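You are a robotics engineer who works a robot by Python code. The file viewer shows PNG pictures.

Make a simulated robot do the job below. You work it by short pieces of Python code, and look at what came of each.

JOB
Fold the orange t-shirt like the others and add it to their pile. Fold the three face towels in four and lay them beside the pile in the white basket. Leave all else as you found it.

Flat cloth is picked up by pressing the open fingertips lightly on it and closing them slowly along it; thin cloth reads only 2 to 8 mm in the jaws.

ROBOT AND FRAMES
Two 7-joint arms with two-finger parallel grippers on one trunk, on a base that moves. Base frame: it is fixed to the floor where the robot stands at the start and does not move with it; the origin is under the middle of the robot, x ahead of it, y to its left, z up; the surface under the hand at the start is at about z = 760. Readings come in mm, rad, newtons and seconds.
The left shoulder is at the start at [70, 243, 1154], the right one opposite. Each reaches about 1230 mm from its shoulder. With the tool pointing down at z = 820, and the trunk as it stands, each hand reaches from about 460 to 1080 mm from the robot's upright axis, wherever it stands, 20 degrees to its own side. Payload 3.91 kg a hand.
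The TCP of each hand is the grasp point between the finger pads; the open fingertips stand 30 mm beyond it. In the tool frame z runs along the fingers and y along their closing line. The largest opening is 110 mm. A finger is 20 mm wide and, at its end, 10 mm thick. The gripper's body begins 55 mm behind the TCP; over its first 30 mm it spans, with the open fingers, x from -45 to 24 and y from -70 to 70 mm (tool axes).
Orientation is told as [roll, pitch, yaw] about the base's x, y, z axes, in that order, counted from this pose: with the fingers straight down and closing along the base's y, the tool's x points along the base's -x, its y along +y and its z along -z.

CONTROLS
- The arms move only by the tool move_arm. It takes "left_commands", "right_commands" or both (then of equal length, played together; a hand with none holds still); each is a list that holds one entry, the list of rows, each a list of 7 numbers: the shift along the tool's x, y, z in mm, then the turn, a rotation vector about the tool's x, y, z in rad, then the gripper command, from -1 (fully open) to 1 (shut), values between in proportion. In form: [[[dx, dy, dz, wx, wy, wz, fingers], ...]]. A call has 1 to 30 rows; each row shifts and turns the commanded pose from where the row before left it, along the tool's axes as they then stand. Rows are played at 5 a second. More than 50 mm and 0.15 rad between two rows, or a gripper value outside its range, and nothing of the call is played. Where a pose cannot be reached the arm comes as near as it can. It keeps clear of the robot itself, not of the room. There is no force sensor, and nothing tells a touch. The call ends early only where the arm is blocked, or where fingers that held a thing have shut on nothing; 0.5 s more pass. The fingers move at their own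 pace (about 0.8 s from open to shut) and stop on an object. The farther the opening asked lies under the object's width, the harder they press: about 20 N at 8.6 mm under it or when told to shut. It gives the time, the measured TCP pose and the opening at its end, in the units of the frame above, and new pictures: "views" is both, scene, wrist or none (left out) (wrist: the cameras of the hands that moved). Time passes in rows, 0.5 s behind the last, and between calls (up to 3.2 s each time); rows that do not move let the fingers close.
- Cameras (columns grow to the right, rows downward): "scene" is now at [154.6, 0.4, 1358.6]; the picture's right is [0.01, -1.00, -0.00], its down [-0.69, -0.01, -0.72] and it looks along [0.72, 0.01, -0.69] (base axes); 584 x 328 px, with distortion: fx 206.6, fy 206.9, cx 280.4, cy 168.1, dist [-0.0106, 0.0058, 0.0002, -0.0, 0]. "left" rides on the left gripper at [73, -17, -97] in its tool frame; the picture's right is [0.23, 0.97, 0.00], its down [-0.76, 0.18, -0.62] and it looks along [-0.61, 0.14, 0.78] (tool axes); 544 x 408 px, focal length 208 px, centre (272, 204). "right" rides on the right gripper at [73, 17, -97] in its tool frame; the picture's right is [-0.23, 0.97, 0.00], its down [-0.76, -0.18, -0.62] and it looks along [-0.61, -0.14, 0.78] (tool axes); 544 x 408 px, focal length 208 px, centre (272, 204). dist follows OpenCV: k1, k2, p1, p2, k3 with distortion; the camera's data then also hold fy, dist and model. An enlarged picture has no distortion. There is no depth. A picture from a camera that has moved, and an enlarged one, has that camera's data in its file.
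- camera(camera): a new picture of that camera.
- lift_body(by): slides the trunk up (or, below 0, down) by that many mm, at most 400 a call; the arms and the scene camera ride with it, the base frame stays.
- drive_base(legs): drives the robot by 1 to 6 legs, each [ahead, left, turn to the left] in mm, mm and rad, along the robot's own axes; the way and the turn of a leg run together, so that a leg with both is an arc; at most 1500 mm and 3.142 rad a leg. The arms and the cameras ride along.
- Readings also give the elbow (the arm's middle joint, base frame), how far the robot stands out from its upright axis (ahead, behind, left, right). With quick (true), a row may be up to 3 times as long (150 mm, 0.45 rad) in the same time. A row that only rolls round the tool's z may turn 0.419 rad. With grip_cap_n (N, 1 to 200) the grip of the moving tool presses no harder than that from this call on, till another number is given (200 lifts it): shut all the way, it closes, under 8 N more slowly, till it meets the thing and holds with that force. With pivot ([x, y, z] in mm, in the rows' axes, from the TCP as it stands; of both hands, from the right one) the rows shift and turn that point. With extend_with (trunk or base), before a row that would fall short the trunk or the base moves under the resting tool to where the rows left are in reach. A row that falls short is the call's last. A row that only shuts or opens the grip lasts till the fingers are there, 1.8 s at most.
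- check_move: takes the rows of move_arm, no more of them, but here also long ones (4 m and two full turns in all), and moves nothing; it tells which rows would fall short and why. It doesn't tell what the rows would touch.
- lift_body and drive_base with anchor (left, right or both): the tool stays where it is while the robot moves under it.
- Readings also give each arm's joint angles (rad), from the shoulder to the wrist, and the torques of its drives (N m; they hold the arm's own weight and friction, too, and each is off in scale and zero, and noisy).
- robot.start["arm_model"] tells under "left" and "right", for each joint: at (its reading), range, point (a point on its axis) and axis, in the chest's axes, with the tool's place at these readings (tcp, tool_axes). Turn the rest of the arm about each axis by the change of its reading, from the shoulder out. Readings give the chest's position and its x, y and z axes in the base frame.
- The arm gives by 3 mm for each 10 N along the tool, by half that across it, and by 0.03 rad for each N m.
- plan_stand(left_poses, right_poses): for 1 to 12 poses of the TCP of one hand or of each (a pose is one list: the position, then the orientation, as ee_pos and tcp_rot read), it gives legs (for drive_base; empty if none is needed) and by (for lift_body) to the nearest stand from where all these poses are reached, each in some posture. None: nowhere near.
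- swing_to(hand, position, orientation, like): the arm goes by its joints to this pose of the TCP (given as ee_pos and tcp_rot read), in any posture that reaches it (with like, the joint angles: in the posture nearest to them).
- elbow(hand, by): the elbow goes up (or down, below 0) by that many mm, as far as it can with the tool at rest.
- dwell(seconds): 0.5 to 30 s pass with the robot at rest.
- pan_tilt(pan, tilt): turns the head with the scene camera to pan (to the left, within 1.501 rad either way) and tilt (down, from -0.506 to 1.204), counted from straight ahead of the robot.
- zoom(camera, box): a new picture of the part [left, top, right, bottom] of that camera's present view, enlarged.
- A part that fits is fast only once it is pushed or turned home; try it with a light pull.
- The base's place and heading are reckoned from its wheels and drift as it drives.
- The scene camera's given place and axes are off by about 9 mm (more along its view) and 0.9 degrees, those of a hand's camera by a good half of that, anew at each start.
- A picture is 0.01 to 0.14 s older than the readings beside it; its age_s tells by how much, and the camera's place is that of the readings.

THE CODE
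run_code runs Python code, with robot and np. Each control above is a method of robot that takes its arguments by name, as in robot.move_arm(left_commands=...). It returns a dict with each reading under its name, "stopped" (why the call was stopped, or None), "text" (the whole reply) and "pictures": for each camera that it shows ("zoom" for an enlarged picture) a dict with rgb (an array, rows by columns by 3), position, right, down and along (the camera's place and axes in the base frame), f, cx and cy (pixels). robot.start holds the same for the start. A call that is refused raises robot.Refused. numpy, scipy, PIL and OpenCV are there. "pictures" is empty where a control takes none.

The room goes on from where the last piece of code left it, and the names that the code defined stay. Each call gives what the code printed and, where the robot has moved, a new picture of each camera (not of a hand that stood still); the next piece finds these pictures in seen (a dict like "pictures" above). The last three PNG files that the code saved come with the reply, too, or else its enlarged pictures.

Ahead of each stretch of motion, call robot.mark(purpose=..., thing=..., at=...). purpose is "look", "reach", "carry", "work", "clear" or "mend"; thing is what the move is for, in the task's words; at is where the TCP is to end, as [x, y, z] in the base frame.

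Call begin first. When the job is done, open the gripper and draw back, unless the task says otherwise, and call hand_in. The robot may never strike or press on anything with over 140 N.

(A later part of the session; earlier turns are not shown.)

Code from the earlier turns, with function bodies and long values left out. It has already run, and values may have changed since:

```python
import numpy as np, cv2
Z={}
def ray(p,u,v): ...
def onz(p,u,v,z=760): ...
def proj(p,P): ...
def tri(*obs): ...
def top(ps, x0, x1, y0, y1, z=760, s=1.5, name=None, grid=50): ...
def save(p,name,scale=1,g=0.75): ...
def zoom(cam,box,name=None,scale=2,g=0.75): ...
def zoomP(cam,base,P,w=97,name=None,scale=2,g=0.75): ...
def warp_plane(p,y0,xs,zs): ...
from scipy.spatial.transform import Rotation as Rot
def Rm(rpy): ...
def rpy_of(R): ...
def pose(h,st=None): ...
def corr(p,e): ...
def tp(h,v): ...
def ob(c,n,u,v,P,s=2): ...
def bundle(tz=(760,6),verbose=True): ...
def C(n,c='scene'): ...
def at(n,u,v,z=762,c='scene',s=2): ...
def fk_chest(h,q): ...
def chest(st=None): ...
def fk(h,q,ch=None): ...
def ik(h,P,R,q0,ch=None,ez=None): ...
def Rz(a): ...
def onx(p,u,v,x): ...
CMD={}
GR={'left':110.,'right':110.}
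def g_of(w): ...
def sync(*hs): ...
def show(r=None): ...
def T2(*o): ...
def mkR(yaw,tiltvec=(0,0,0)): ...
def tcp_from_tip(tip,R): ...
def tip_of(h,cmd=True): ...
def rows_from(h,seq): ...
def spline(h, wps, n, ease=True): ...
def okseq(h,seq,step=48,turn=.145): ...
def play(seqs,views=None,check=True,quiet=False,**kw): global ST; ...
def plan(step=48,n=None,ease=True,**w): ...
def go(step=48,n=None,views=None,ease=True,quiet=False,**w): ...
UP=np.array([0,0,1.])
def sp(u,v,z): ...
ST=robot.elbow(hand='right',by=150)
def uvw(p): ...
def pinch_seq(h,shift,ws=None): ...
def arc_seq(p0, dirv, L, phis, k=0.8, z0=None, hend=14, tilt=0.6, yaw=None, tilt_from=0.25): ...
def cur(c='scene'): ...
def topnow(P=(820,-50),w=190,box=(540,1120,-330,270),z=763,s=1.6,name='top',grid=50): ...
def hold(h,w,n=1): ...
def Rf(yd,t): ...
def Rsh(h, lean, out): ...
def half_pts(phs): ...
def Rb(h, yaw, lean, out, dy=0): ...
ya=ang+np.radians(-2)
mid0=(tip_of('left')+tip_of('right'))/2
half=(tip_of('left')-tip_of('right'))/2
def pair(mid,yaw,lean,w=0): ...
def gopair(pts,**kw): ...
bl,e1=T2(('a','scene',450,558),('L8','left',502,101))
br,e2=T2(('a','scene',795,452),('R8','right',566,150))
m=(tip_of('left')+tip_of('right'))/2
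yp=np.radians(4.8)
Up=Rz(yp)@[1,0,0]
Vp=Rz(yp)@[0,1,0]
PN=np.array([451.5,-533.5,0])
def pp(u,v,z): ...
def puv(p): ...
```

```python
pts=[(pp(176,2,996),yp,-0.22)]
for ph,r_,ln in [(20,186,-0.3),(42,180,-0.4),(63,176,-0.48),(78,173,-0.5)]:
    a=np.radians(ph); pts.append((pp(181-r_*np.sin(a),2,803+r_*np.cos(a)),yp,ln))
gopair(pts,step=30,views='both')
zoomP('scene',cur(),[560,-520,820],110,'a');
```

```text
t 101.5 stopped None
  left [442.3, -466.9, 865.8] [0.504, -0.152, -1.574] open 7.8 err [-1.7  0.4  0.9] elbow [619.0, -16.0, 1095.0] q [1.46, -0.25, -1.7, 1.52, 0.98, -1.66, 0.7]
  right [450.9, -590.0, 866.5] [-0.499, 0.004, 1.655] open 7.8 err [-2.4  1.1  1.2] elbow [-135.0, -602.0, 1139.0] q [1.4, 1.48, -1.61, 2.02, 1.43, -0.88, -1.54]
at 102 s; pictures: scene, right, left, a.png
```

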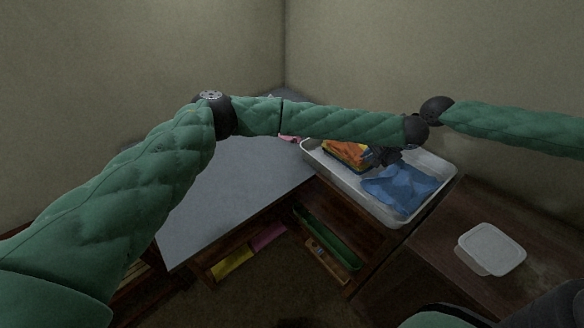

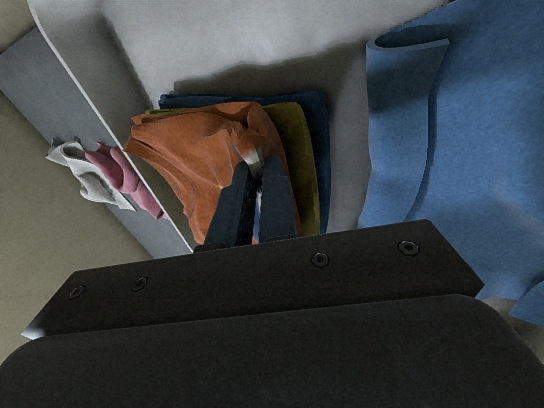

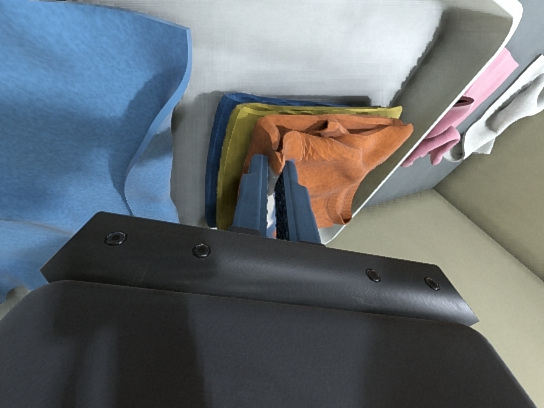

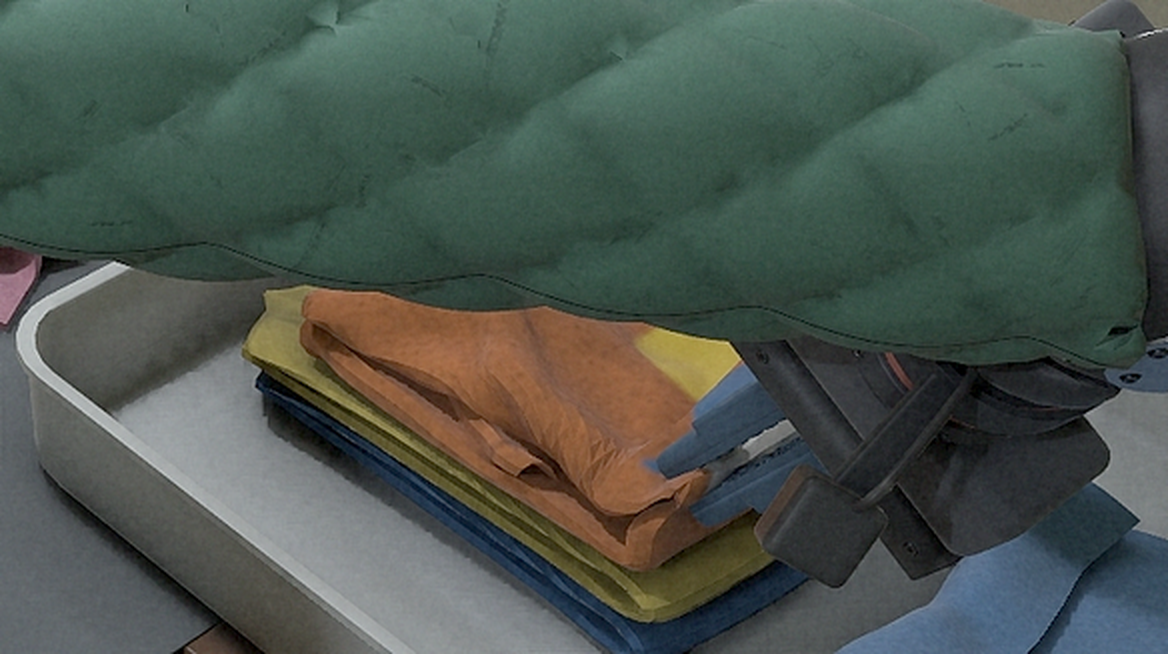

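```python
Z['L8']=ST['pictures']['left'];Z['R8']=ST['pictures']['right']
for nm,o in [('shL',[('a','scene',305,305),('L8','left',825,254)]),('yellow farL',[('a','scene',243,350),('L8','left',803,213)]),('cornerL',[('a','scene',635,568),('L8','left',525,234)])]:
    X,e=T2(*o); print(nm,puv(X),e)
zoom('left',[200,70,440,250],'b'); zoom('right',[110,70,350,250],'c');
```

```text
shL [169.2  83.6 829.2] [1.0, 1.0]
yellow farL [191.9  86.6 794. ] [0.8, 0.8]
cornerL [  9.8  89.6 815.8] [0.6, 0.6]
at 102 s; pictures: b.png, c.png
```

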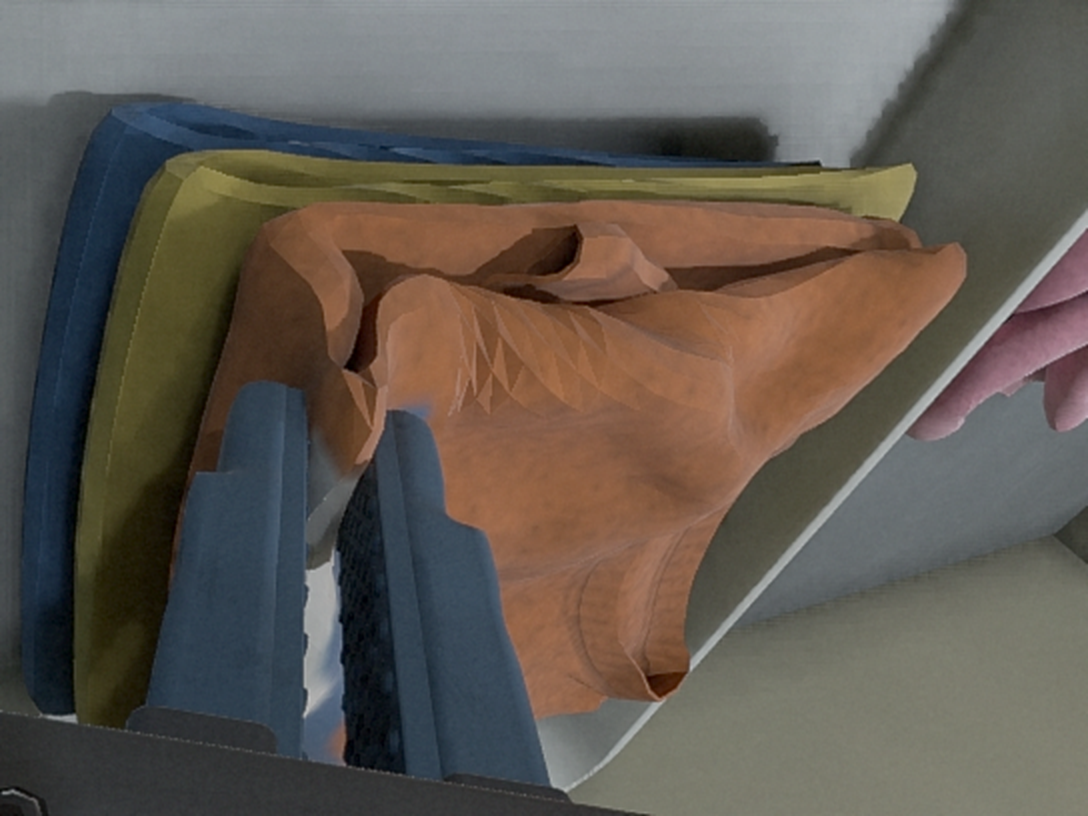

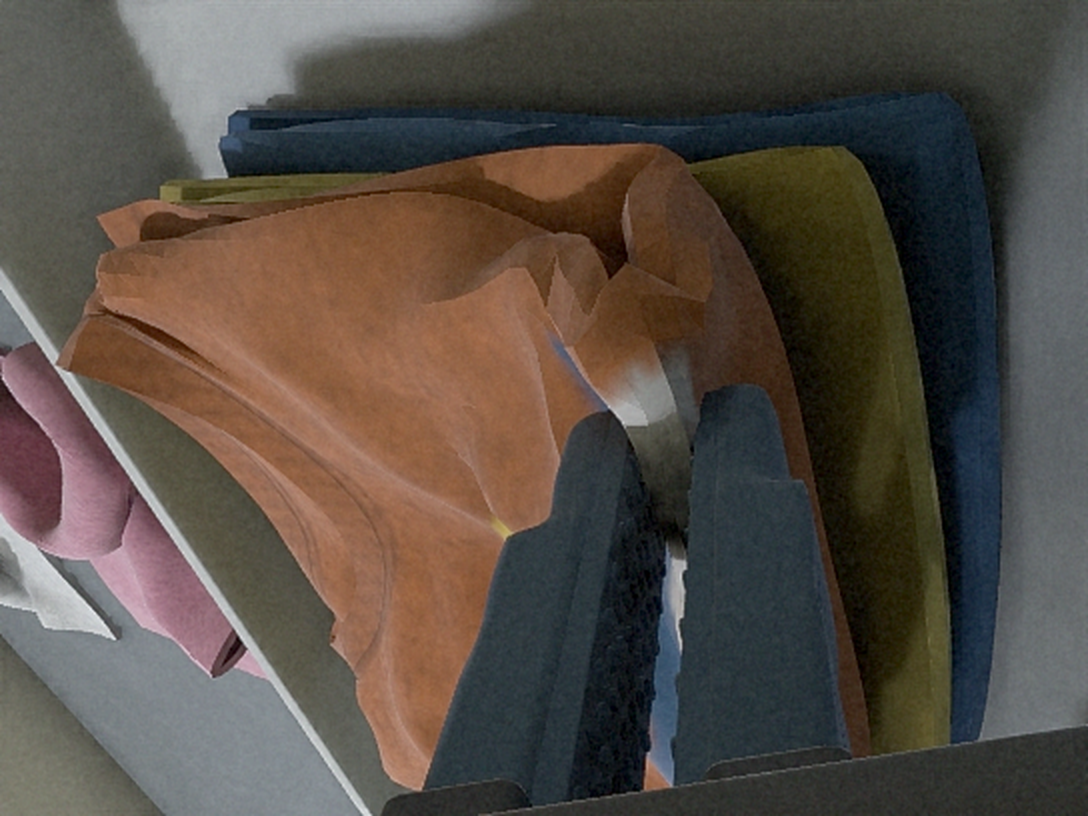

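```python
gopair([(pp(17,2,819),yp,-0.5)],step=12,quiet=True)
robot.mark(purpose='clear',thing='folded orange t-shirt',at=[400,-560,910])
play({h:hold(h,20)+hold(h,34,2) for h in CMD},quiet=True)
gopair([(pp(4,2,845),yp,-0.5,34),(pp(-30,10,890),yp,-0.35,36)],step=24,views='both')
zoomP('scene',cur(),[560,-520,820],110,'a'); zoom('left',[200,30,520,270],'b'); zoom('right',[40,30,360,270],'c');
```

```text
t 106.7 stopped None
  left [403.8, -462.4, 918.4] [0.358, -0.159, -1.546] open 33.9 err [-1.9  0.1  0.6] elbow [620.0, -16.0, 1102.0] q [1.47, -0.25, -1.59, 1.57, 1.09, -1.69, 0.72]
  right [413.6, -585.4, 920.1] [-0.351, 0.002, 1.655] open 33.9 err [-1.5  0.9  1.9] elbow [-155.0, -596.0, 1149.0] q [1.51, 1.52, -1.6, 2.07, 1.5, -1.14, -1.54]
at 107 s; pictures: scene, right, left, a.png, b.png, c.png
```

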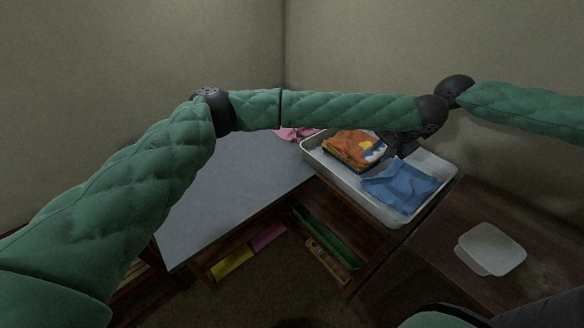

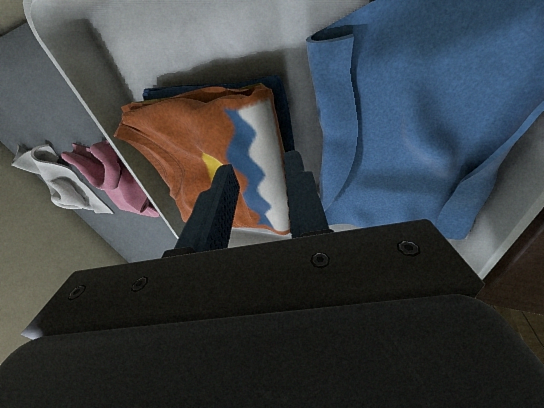

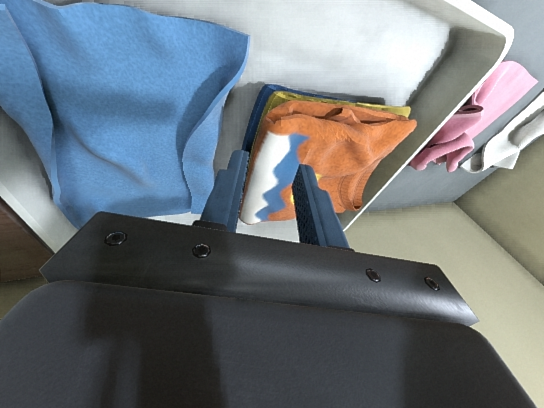

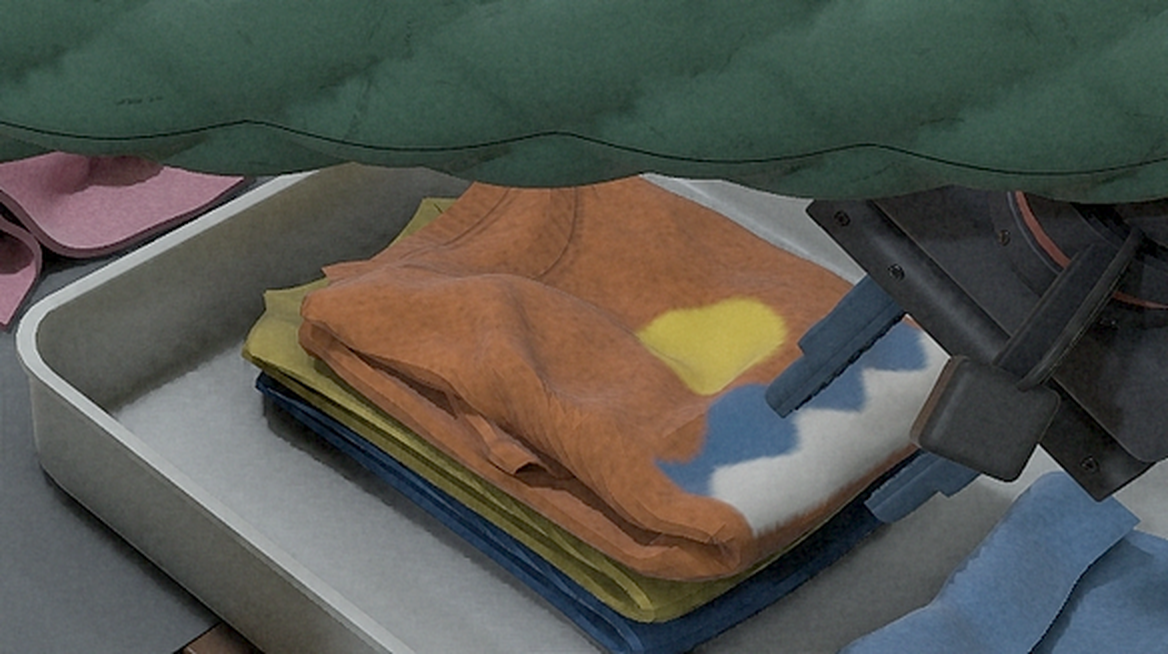

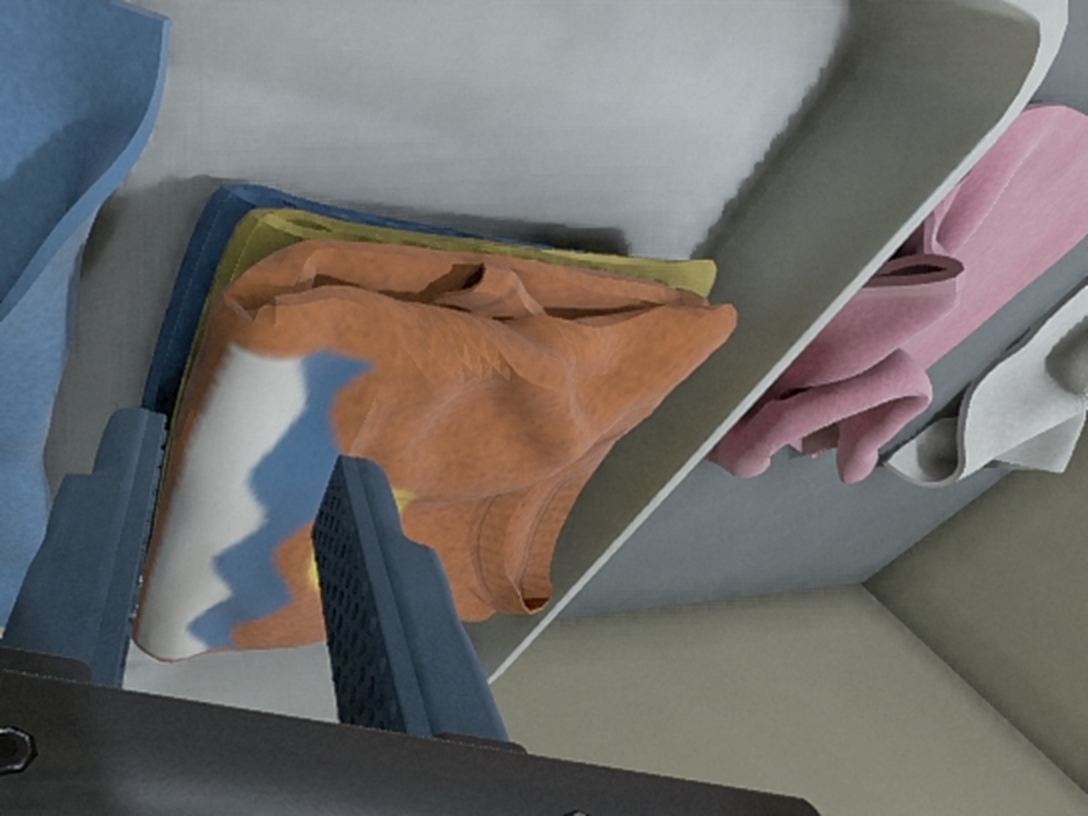

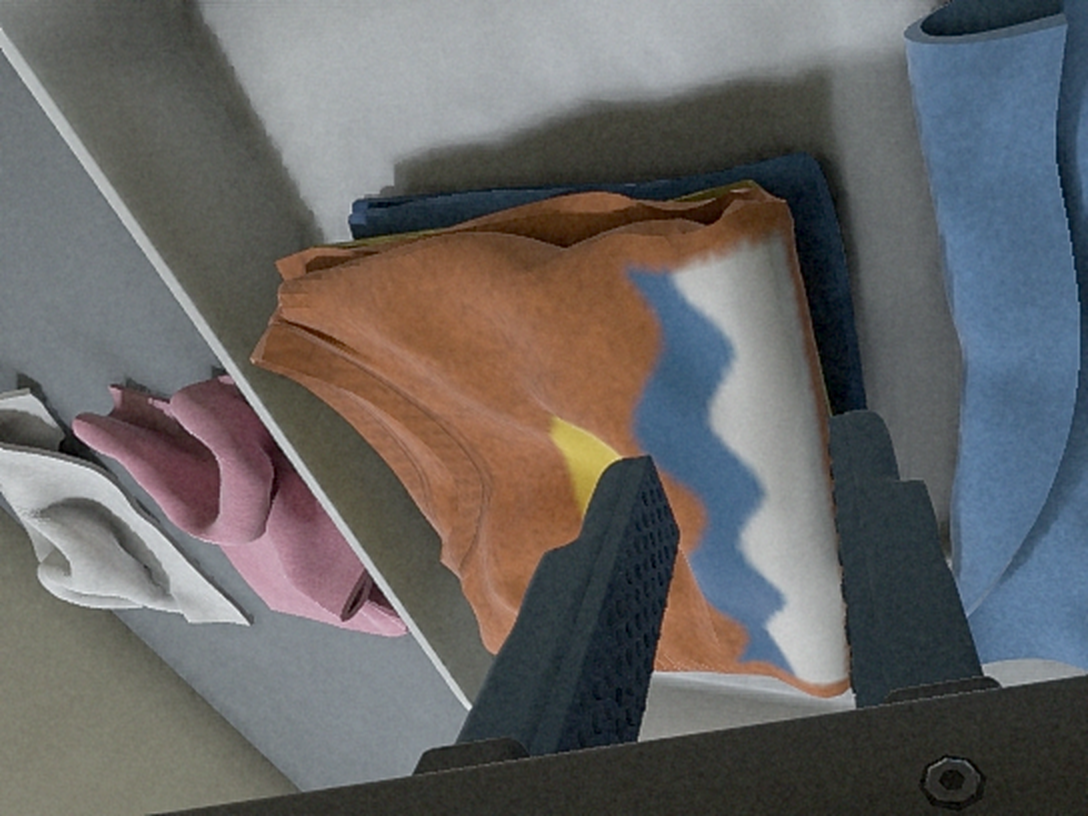

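```python
Z['L9']=ST['pictures']['left'];Z['R9']=ST['pictures']['right']
def sweep(pa,pb,xs,ys,zs,win=9):
    X,Y=np.meshgrid(xs,ys,indexing='ij'); best=np.full(X.shape,-9.); zb=np.zeros(X.shape)
    def feat(p):
        g=p['rgb'].astype(np.float32); g=np.log(g+8); return cv2.GaussianBlur(g,(0,0),0.9)
    ga,gb=feat(pa),feat(pb); bl=lambda a:cv2.GaussianBlur(a,(0,0),win)
    for z in zs:
        P=np.stack([X.ravel(),Y.ravel(),np.full(X.size,z)],1); ims=[]
        for p,g in((pa,ga),(pb,gb)):
            m=proj(p,P)[0].reshape(*X.shape,2).astype(np.float32); w=cv2.remap(g,m[...,0],m[...,1],cv2.INTER_LINEAR); w=w-cv2.GaussianBlur(w,(0,0),4); ims.append(w)
        a,b=ims; n=bl((a*b).sum(2))/np.sqrt(bl((a*a).sum(2))*bl((b*b).sum(2))+1e-9)
        k=n>best; best[k]=n[k]; zb[k]=z
    return zb,best
xs=np.arange(660,430,-1.);ys=np.arange(-420,-630,-1.)
zb,bs=sweep(C('a'),C('b','left'),xs,ys,np.arange(800,865,1.5),7)
np.set_printoptions(linewidth=200,suppress=True)
print(np.where(bs>0.35,zb,0)[10::15,10::15].astype(int))
for nm,o in [('sunL',[('a','scene',640,338),('b','left',400,495)]),('blueL',[('a','scene',655,465),('b','left',370,365)]),('collarR',[('b','left',535,610),('c','right',255,358)]),('collarL',[('a','scene',324,270),('c','right',443,560)]),('foldR',[('b','left',150,655),('c','right',785,205)]),('foldL',[('a','scene',745,565),('b','left',226,298)]),('cuff',[('a','scene',512,474),('b','left',485,264)])]:
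    X,e=T2(*o); print(nm,puv(X),e)
print('blue farL',T2(('L9','left',500,72),('bk3','scene',497,433)))
print('blue nearL',T2(('R9','right',877,388),('bk3','scene',778,600)))
print('blue farR',T2(('R9','right',707,50),('bk3','scene',810,298)))
zoom('left',[0,0,280,210],'b'); zoom('right',[300,70,544,253],'c'); zoomP('scene',cur(),[330,-520,780],97,'a');
```

```text
[[813 813 816 845 809 806 804 801 800   0   0   0   0 831]
 [  0 813 816 842 809 806 804 803   0 813   0   0   0   0]
 [801   0 818   0 809   0   0 807 810 813   0   0   0   0]
 [  0   0 864   0   0   0 834 836 816 818   0   0   0   0]
 [827 828 864   0   0 807   0   0   0 818   0   0   0   0]
 [827 825 824   0   0   0   0   0   0   0   0   0   0   0]
 [806 824 824 843 840   0   0   0   0   0   0   0   0   0]
 [821 818 830 840 840   0   0   0   0   0   0   0   0   0]
 [822   0 827 842   0   0   0   0   0   0   0   0   0   0]
 [  0   0 827   0 827   0   0   0   0   0   0   0   0 821]
 [821   0 828   0 828   0   0   0   0   0 800   0   0   0]
 [  0 825 827 837 831   0   0   0   0   0   0   0   0   0]
 [  0 822 842 839 834   0   0   0   0   0   0   0 806 813]
 [848   0 842 837 830 843 837 804 803 831 800 836 824 810]
 [  0   0 846 843 830 827 837 828 827 822 804   0   0   0]]
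sunL [ 79.7  -6.3 819.4] [2.8, 2.8]
blueL [ 26.1  65.8 838.6] [0.5, 0.5]
collarR [177.1 -67.7 838.3] [0.9, 0.9]
collarL [190.9  43.5 812.9] [0.8, 0.8]
foldR [-19.6 -82.6 824.7] [5.0, 5.0]
foldL [-21.3  82.7 838.5] [0.1, 0.1]
cuff [ 64.5  88.5 820.1] [0.7, 0.7]
blue farL (array([ 411.9615882 , -413.057135  ,  788.66111296]), [0.1, 0.1])
blue nearL (array([ 268.85876305, -475.87773435,  753.51957999]), [4.4, 4.4])
blue farR (array([ 377.96779979, -648.87256529,  779.84115309]), [1.7, 1.7])
at 107 s; pictures: b.png, c.png, a.png
```

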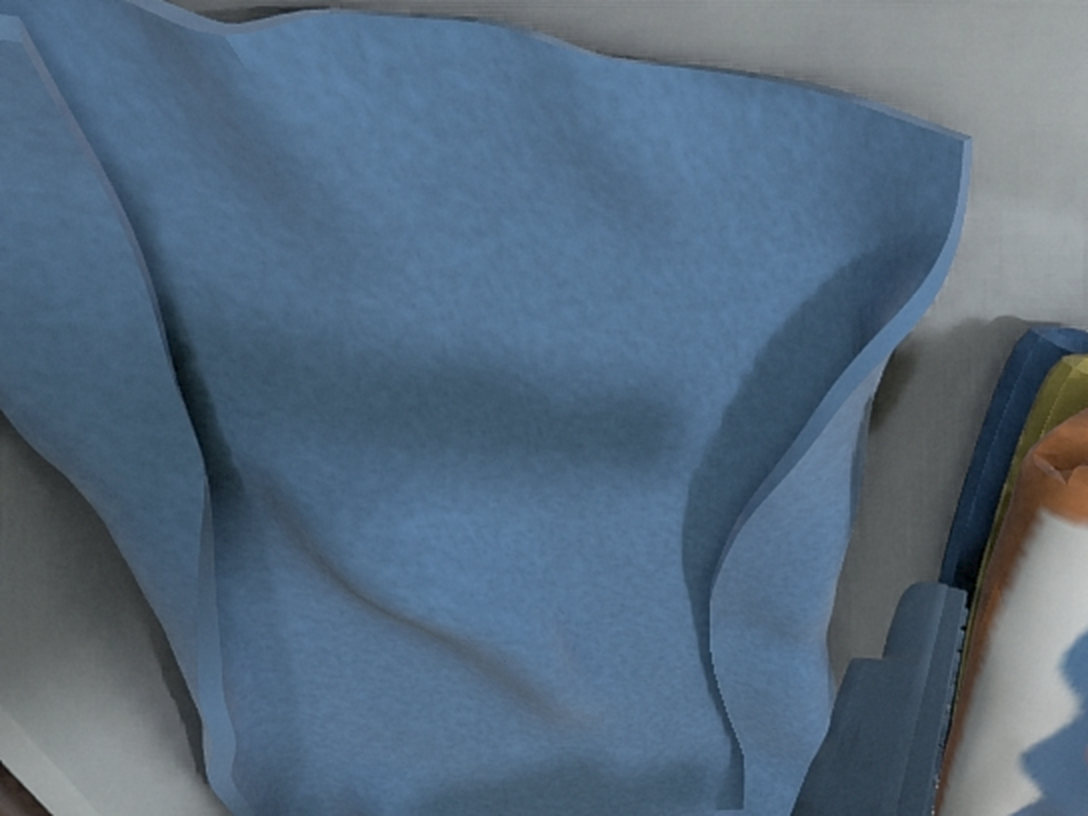

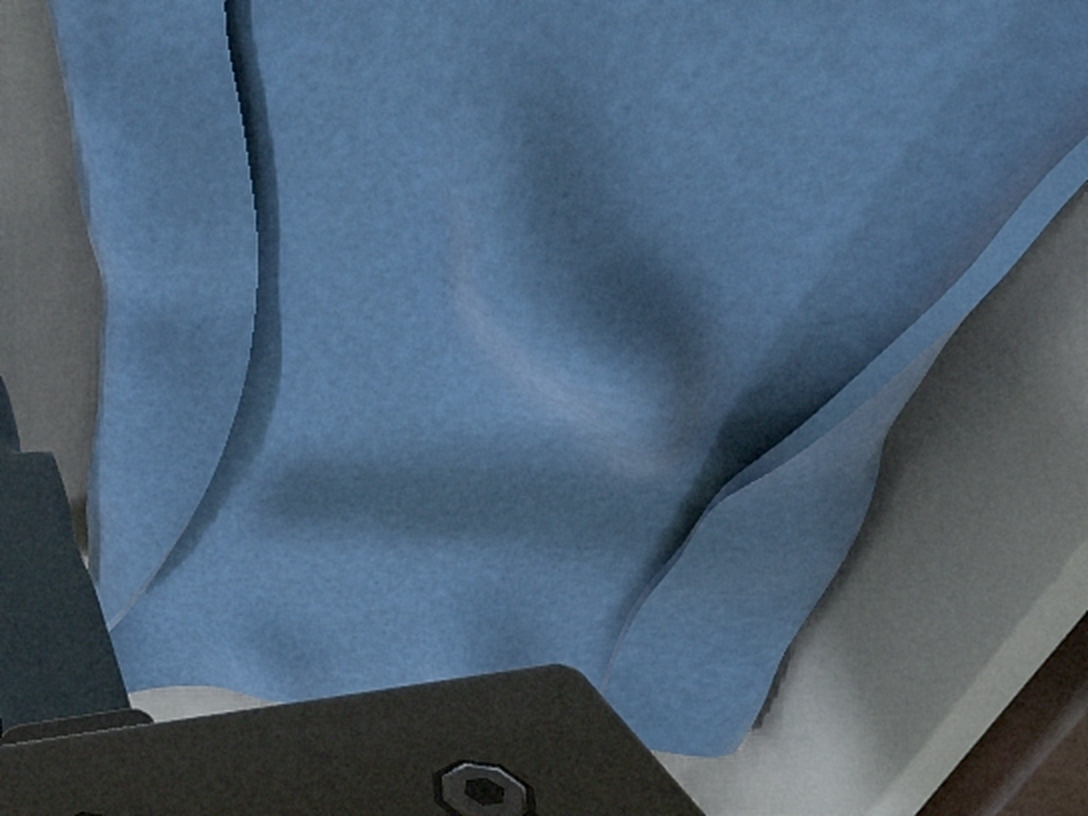

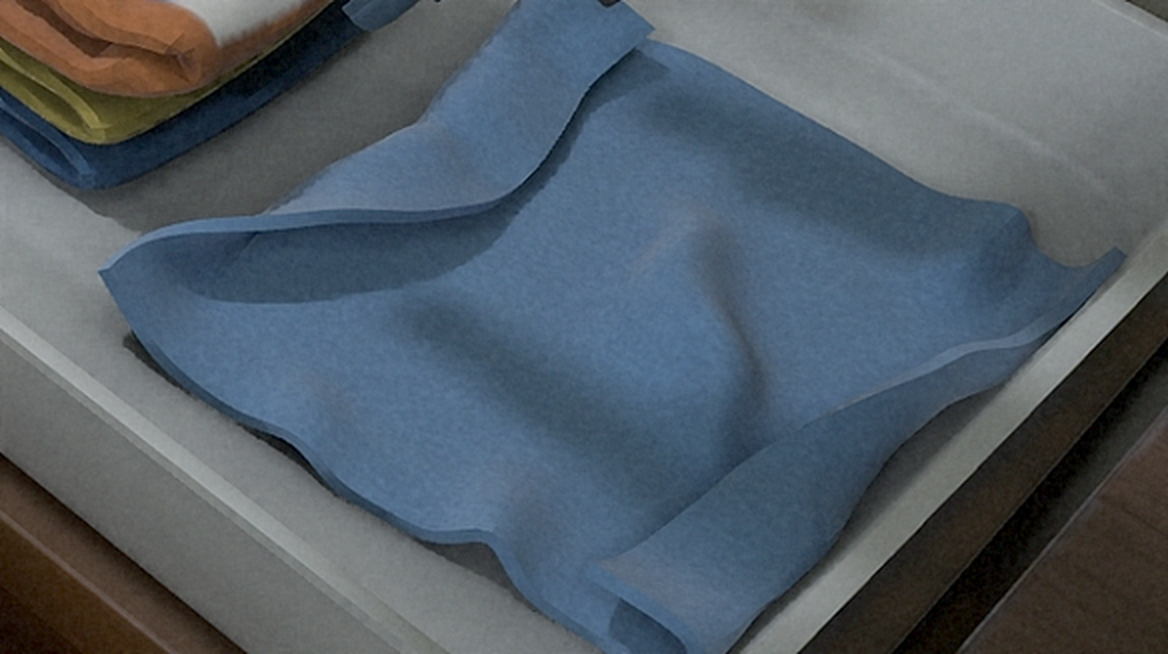

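```python
for nm,o in [('farL',[('a','scene',98,271),('b','left',970,138)]),('nearL',[('a','scene',597,566),('b','left',20,17)]),('bump',[('a','scene',490,537),('b','left',228,22)]),('edge',[('a','scene',290,440),('b','left',610,58)]),('farR',[('a','scene',654,28),('b','left',743,808)]),('kink',[('a','scene',830,415),('b','left',205,478)])]:
    X,e=T2(*o); print(nm,X.round(1),e)
print([at('a',u,v,z) for u,v,z in [(135,330,773),(190,385,769),(380,510,767),(200,225,792),(1118,248,800),(690,645,780)]])
top([C('a')],200,470,-720,-370,z=780,s=2.6,name='top')
```

```text
farL [ 412.2 -412.8  788.5] [0.4, 0.4]
nearL [ 267.7 -436.   791.6] [2.7, 2.7]
bump [ 290.7 -430.8  782. ] [1.3, 1.3]
edge [ 345.4 -421.5  772.9] [0.9, 0.9]
farR [ 374.1 -622.1  797.3] [4.5, 4.5]
kink [ 261.6 -514.2  799. ] [11.0, 11.0]
[array([ 397.1, -417.3,  773. ]), array([ 375.5, -417.6,  769. ]), array([ 316. , -427.7,  767. ]), array([ 405.7, -448.8,  792. ]), array([ 242.5, -652.9,  800. ]), array([ 239. , -447.4,  780. ])]
at 107 s; pictures: top.png
```

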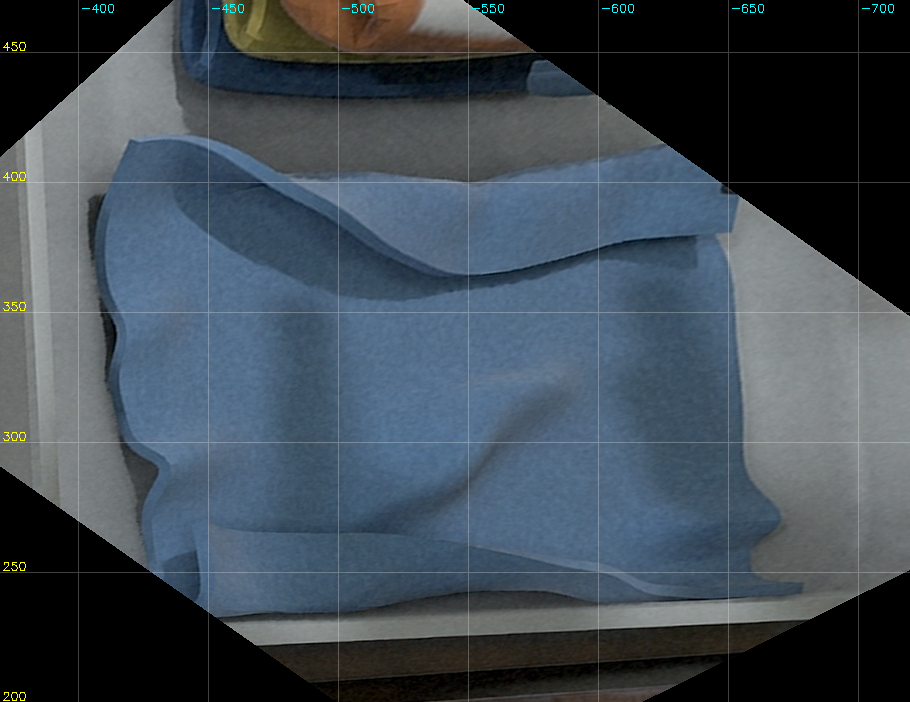

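```python
def Rj(h,yaw,lean,out): return Rb(h,yaw,lean,out)
RP=Rj('left',0.0,-0.12,0.22); P0=np.array([402,-431,773.])
robot.mark(purpose='reach',thing='blue face towel',at=list(P0+UP*30))
go(step=30,left=[(P0+[-5,-4,55],RP,34),(P0+[0,0,22],RP,34)],views='wrist'); zoom('left',[150,60,390,240],'a');
```

```text
t 108.1 stopped None
  left [396.5, -423.9, 824.9] [0.127, -0.216, -1.599] open 33.9 err [-2.   0.6  0.8] elbow [649.0, 42.0, 1016.0] q [1.31, -0.12, -1.61, 1.67, 1.08, -1.49, 0.66]
  right [413.3, -585.5, 920.0] [-0.351, 0.002, 1.653] open 33.9 err [-1.8  0.8  1.8] elbow [-155.0, -596.0, 1149.0] q [1.51, 1.53, -1.6, 2.07, 1.5, -1.14, -1.54]
at 108 s; pictures: scene, left, a.png
```

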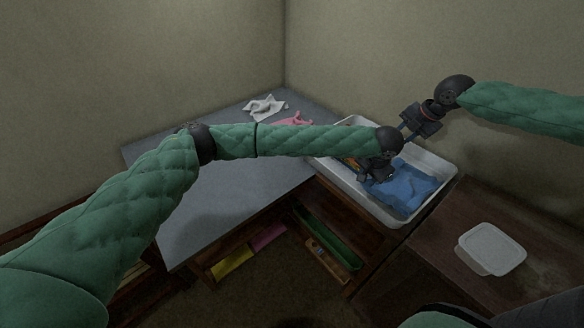

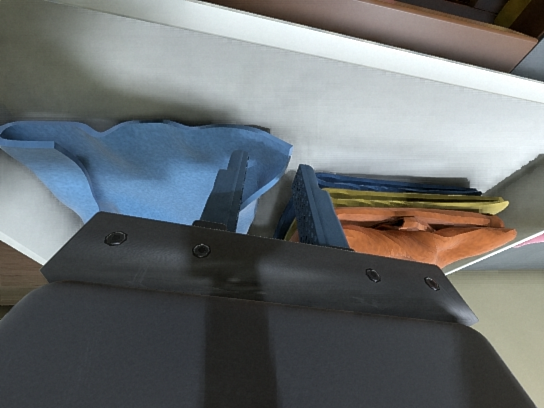

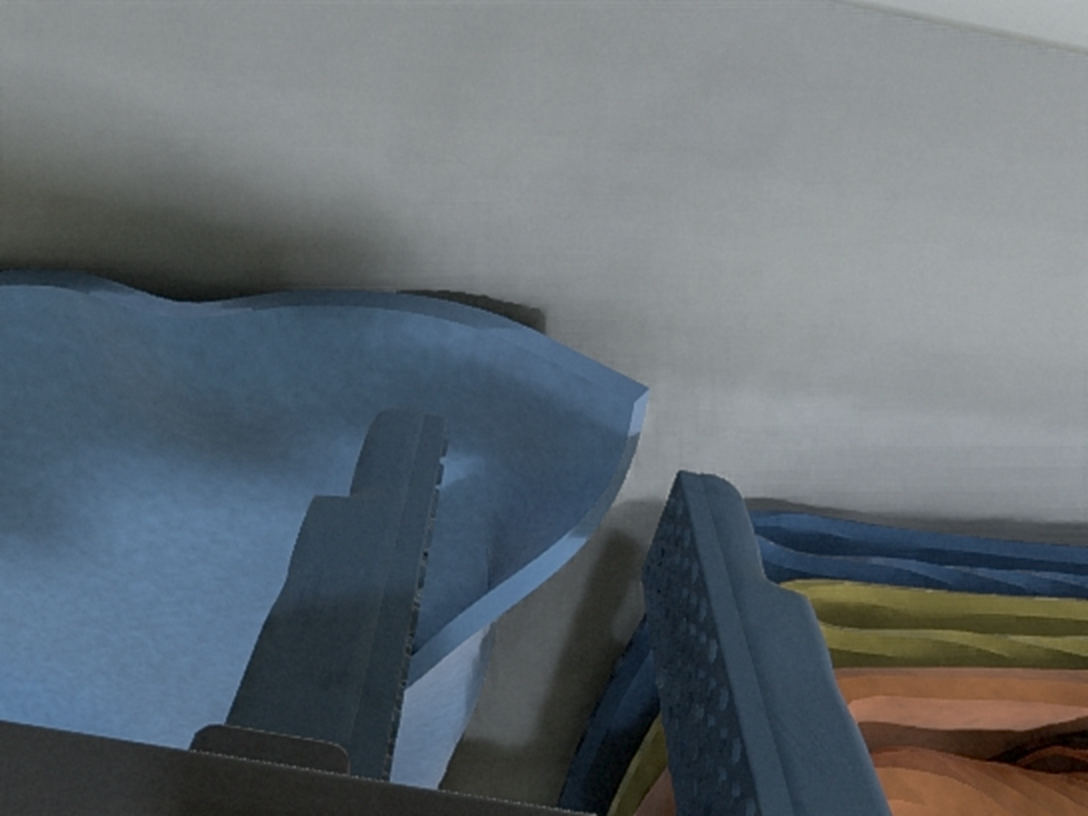

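```python
s=plan(step=12,left=[(P0+[1,1,-2],RP,34)]); P,R,_=s['left'][-1]; s['left']+=[(P,R,w) for w in (24,14,0,0)]
play(s,views='wrist'); zoom('left',[150,60,390,240],'a')
assert ST['left_opening']>1.5
robot.mark(purpose='carry',thing='blue face towel',at=[720,30,1125])
go(step=46,left=[([392,-418,860],RP,0),([385,-370,1030],Rj('left',0,-0.1,0.15),0),([450,-220,1150],Rj('left',0,0,0.05),0),([620,-40,1135],Rj('left',0,0,0),0),([720,30,1095],Rj('left',0,0,0),0)],
   right=[([425,-592,960],Rj('right',0.05,-0.3,0.05),36),([470,-560,1010],Rj('right',0.0,-0.2,0.25),44),([590,-400,985],Rj('right',0,-0.05,0.65),56),([705,-235,930],Rj('right',0,0,0.95),60)],views='both')
zoomP('scene',cur(),[720,-30,930],190,'b');
```

```text
t 110.8 stopped None
  left [397.4, -423.1, 801.4] [0.12, -0.22, -1.597] open 2.8 err [-2.1  0.4  1.3] elbow [647.0, 46.0, 1002.0] q [1.28, -0.12, -1.63, 1.66, 1.05, -1.46, 0.65]
  right [413.4, -585.4, 920.0] [-0.351, 0.002, 1.655] open 33.9 err [-1.7  0.9  1.8] elbow [-155.0, -596.0, 1149.0] q [1.51, 1.53, -1.6, 2.07, 1.5, -1.14, -1.54]
t 117.1 stopped None
  left [718.5, 29.9, 1125.7] [0.0, 0.002, -1.571] open 2.8 err [-1.5 -0.1  0.7] elbow [741.0, 523.0, 1213.0] q [1.7, 0.82, -1.38, 2.06, 1.78, -1.78, 0.14]
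  right [703.3, -258.2, 948.6] [0.007, -0.949, 1.567] open 58.0 err [-1.7  1.2  1.1] elbow [225.0, -580.0, 1081.0] q [1.38, 0.8, -1.46, 1.67, 2.34, -1.22, -1.33]
at 118 s; pictures: scene, right, left, a.png, b.png
```

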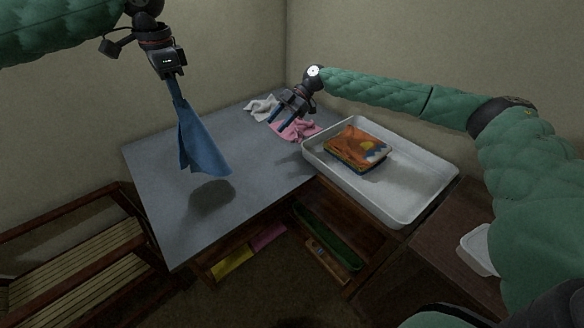

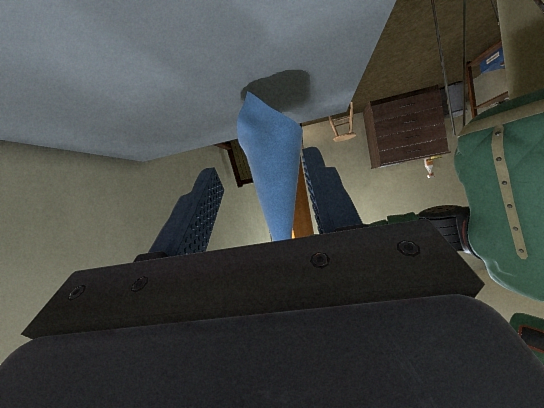

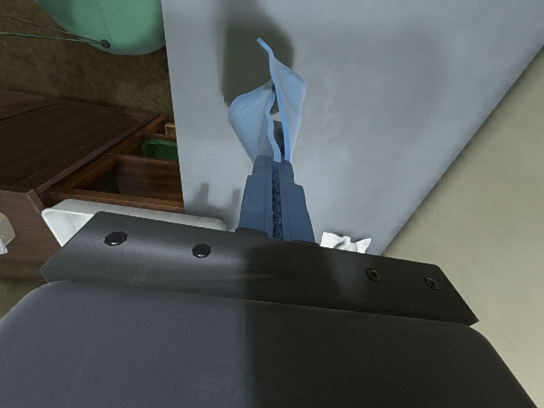

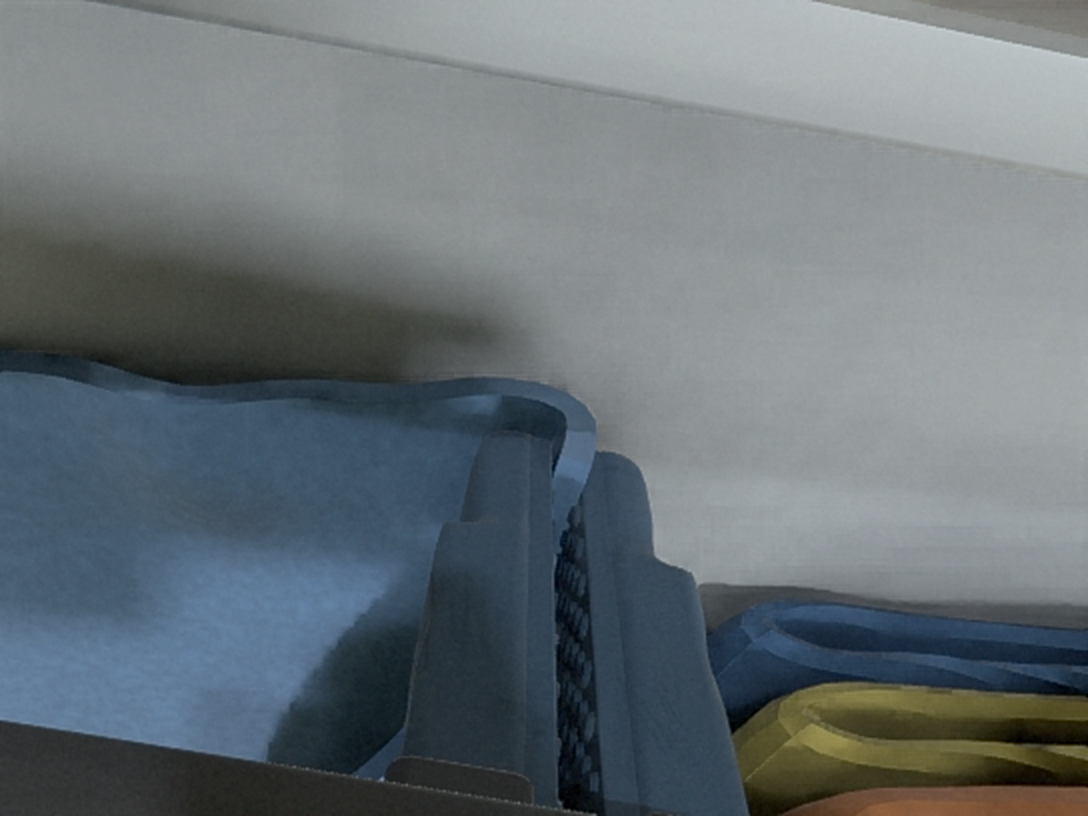

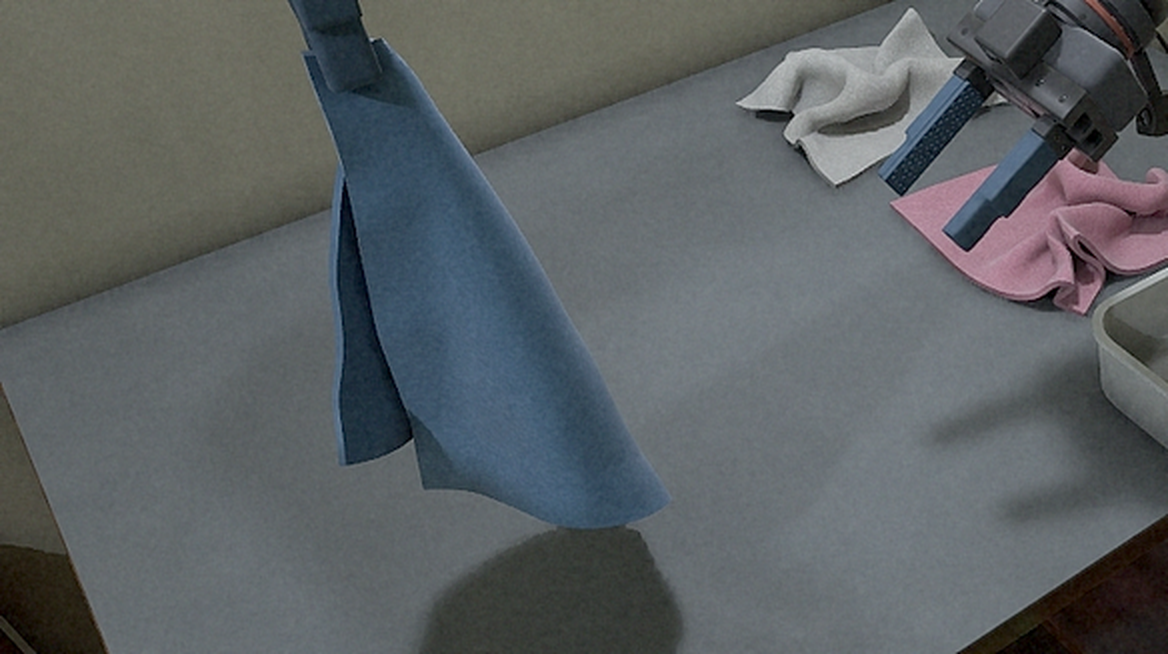

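```python
zoom('left',[180,20,380,170],'a'); zoom('right',[150,70,390,250],'c');
```

```text
at 122 s; pictures: a.png, c.png
```

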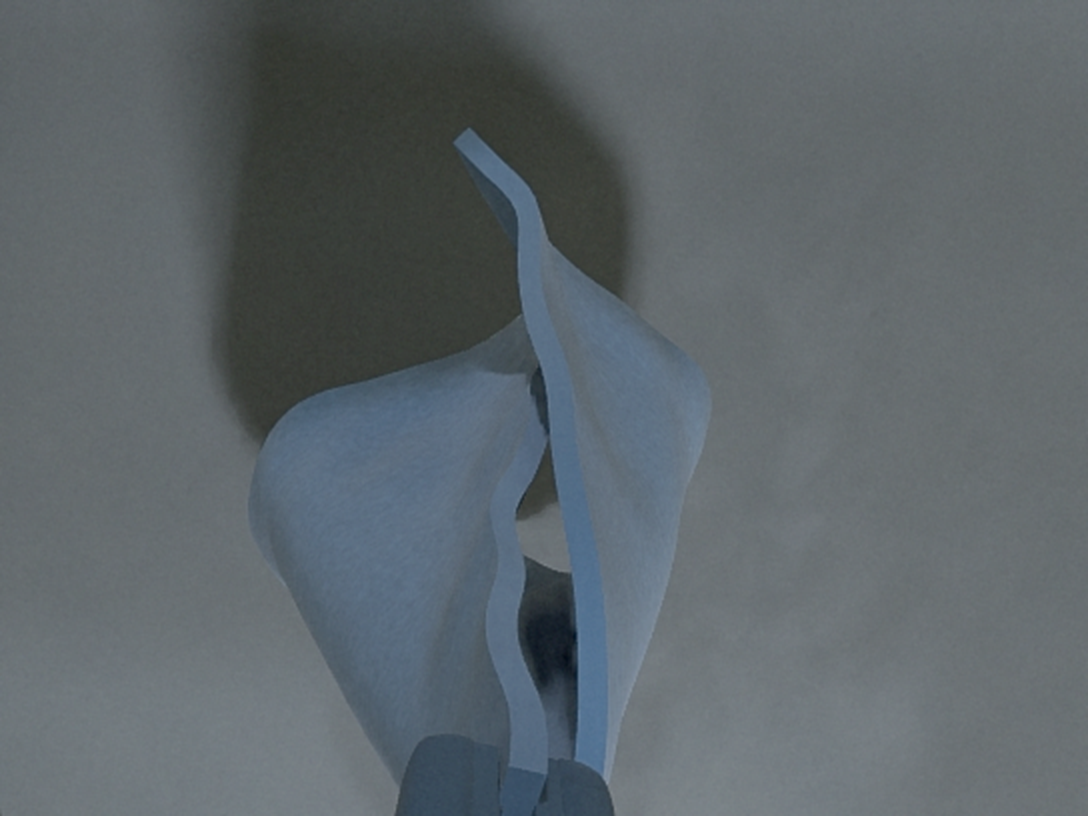

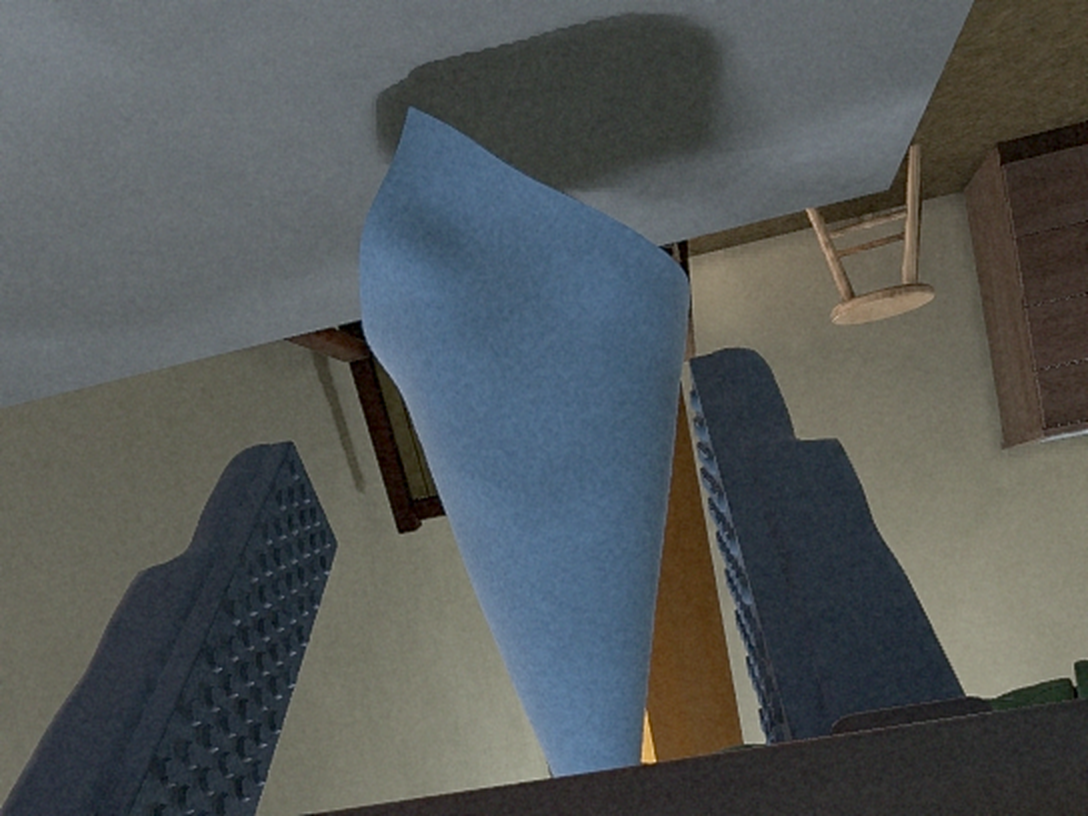

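```python
for nm,o in [('Q',[('b','scene',343,463),('a','left',461,135)]),('S',[('b','scene',424,488),('a','left',524,318)]),('R',[('b','scene',671,501),('c','right',411,107)])]:
    X,e=T2(*o); print(nm,X.round(1),e)
def roll_seq(h,angle,n):
    P,R=CMD[h]; t=np.arange(1,n+1)/n; t=0.6*t+0.4*(3*t*t-2*t**3)
    return [(P,R@Rot.from_rotvec([0,0,angle*k]).as_matrix(),GR[h]) for k in t]
robot.mark(purpose='work',thing='blue face towel',at=[720,30,1125])
play({'left':roll_seq('left',3.0,10)},views='both')
zoomP('scene',cur(),[720,-10,930],170,'b'); zoom('left',[180,20,380,170],'a'); zoom('right',[150,70,390,250],'c');
```

```text
Q [695.9  96.2 928.1] [2.2, 2.2]
S [718.7  64.3 873.4] [5.7, 5.7]
R [731.7 -54.9 781.3] [9.0, 9.0]
t 125.0 stopped None
  left [718.6, 30.3, 1125.2] [0.003, -0.002, 1.712] open 2.8 err [-1.4  0.3  0.2] elbow [745.0, 516.0, 1184.9] q [1.62, 0.81, -1.29, 2.06, 1.75, -1.83, -2.85]
  right [703.2, -258.4, 948.6] [0.007, -0.949, 1.567] open 58.0 err [-1.8  1.   1.1] elbow [224.0, -580.0, 1081.0] q [1.38, 0.8, -1.46, 1.67, 2.34, -1.22, -1.33]
at 127 s; pictures: scene, left, b.png, a.png, c.png
```

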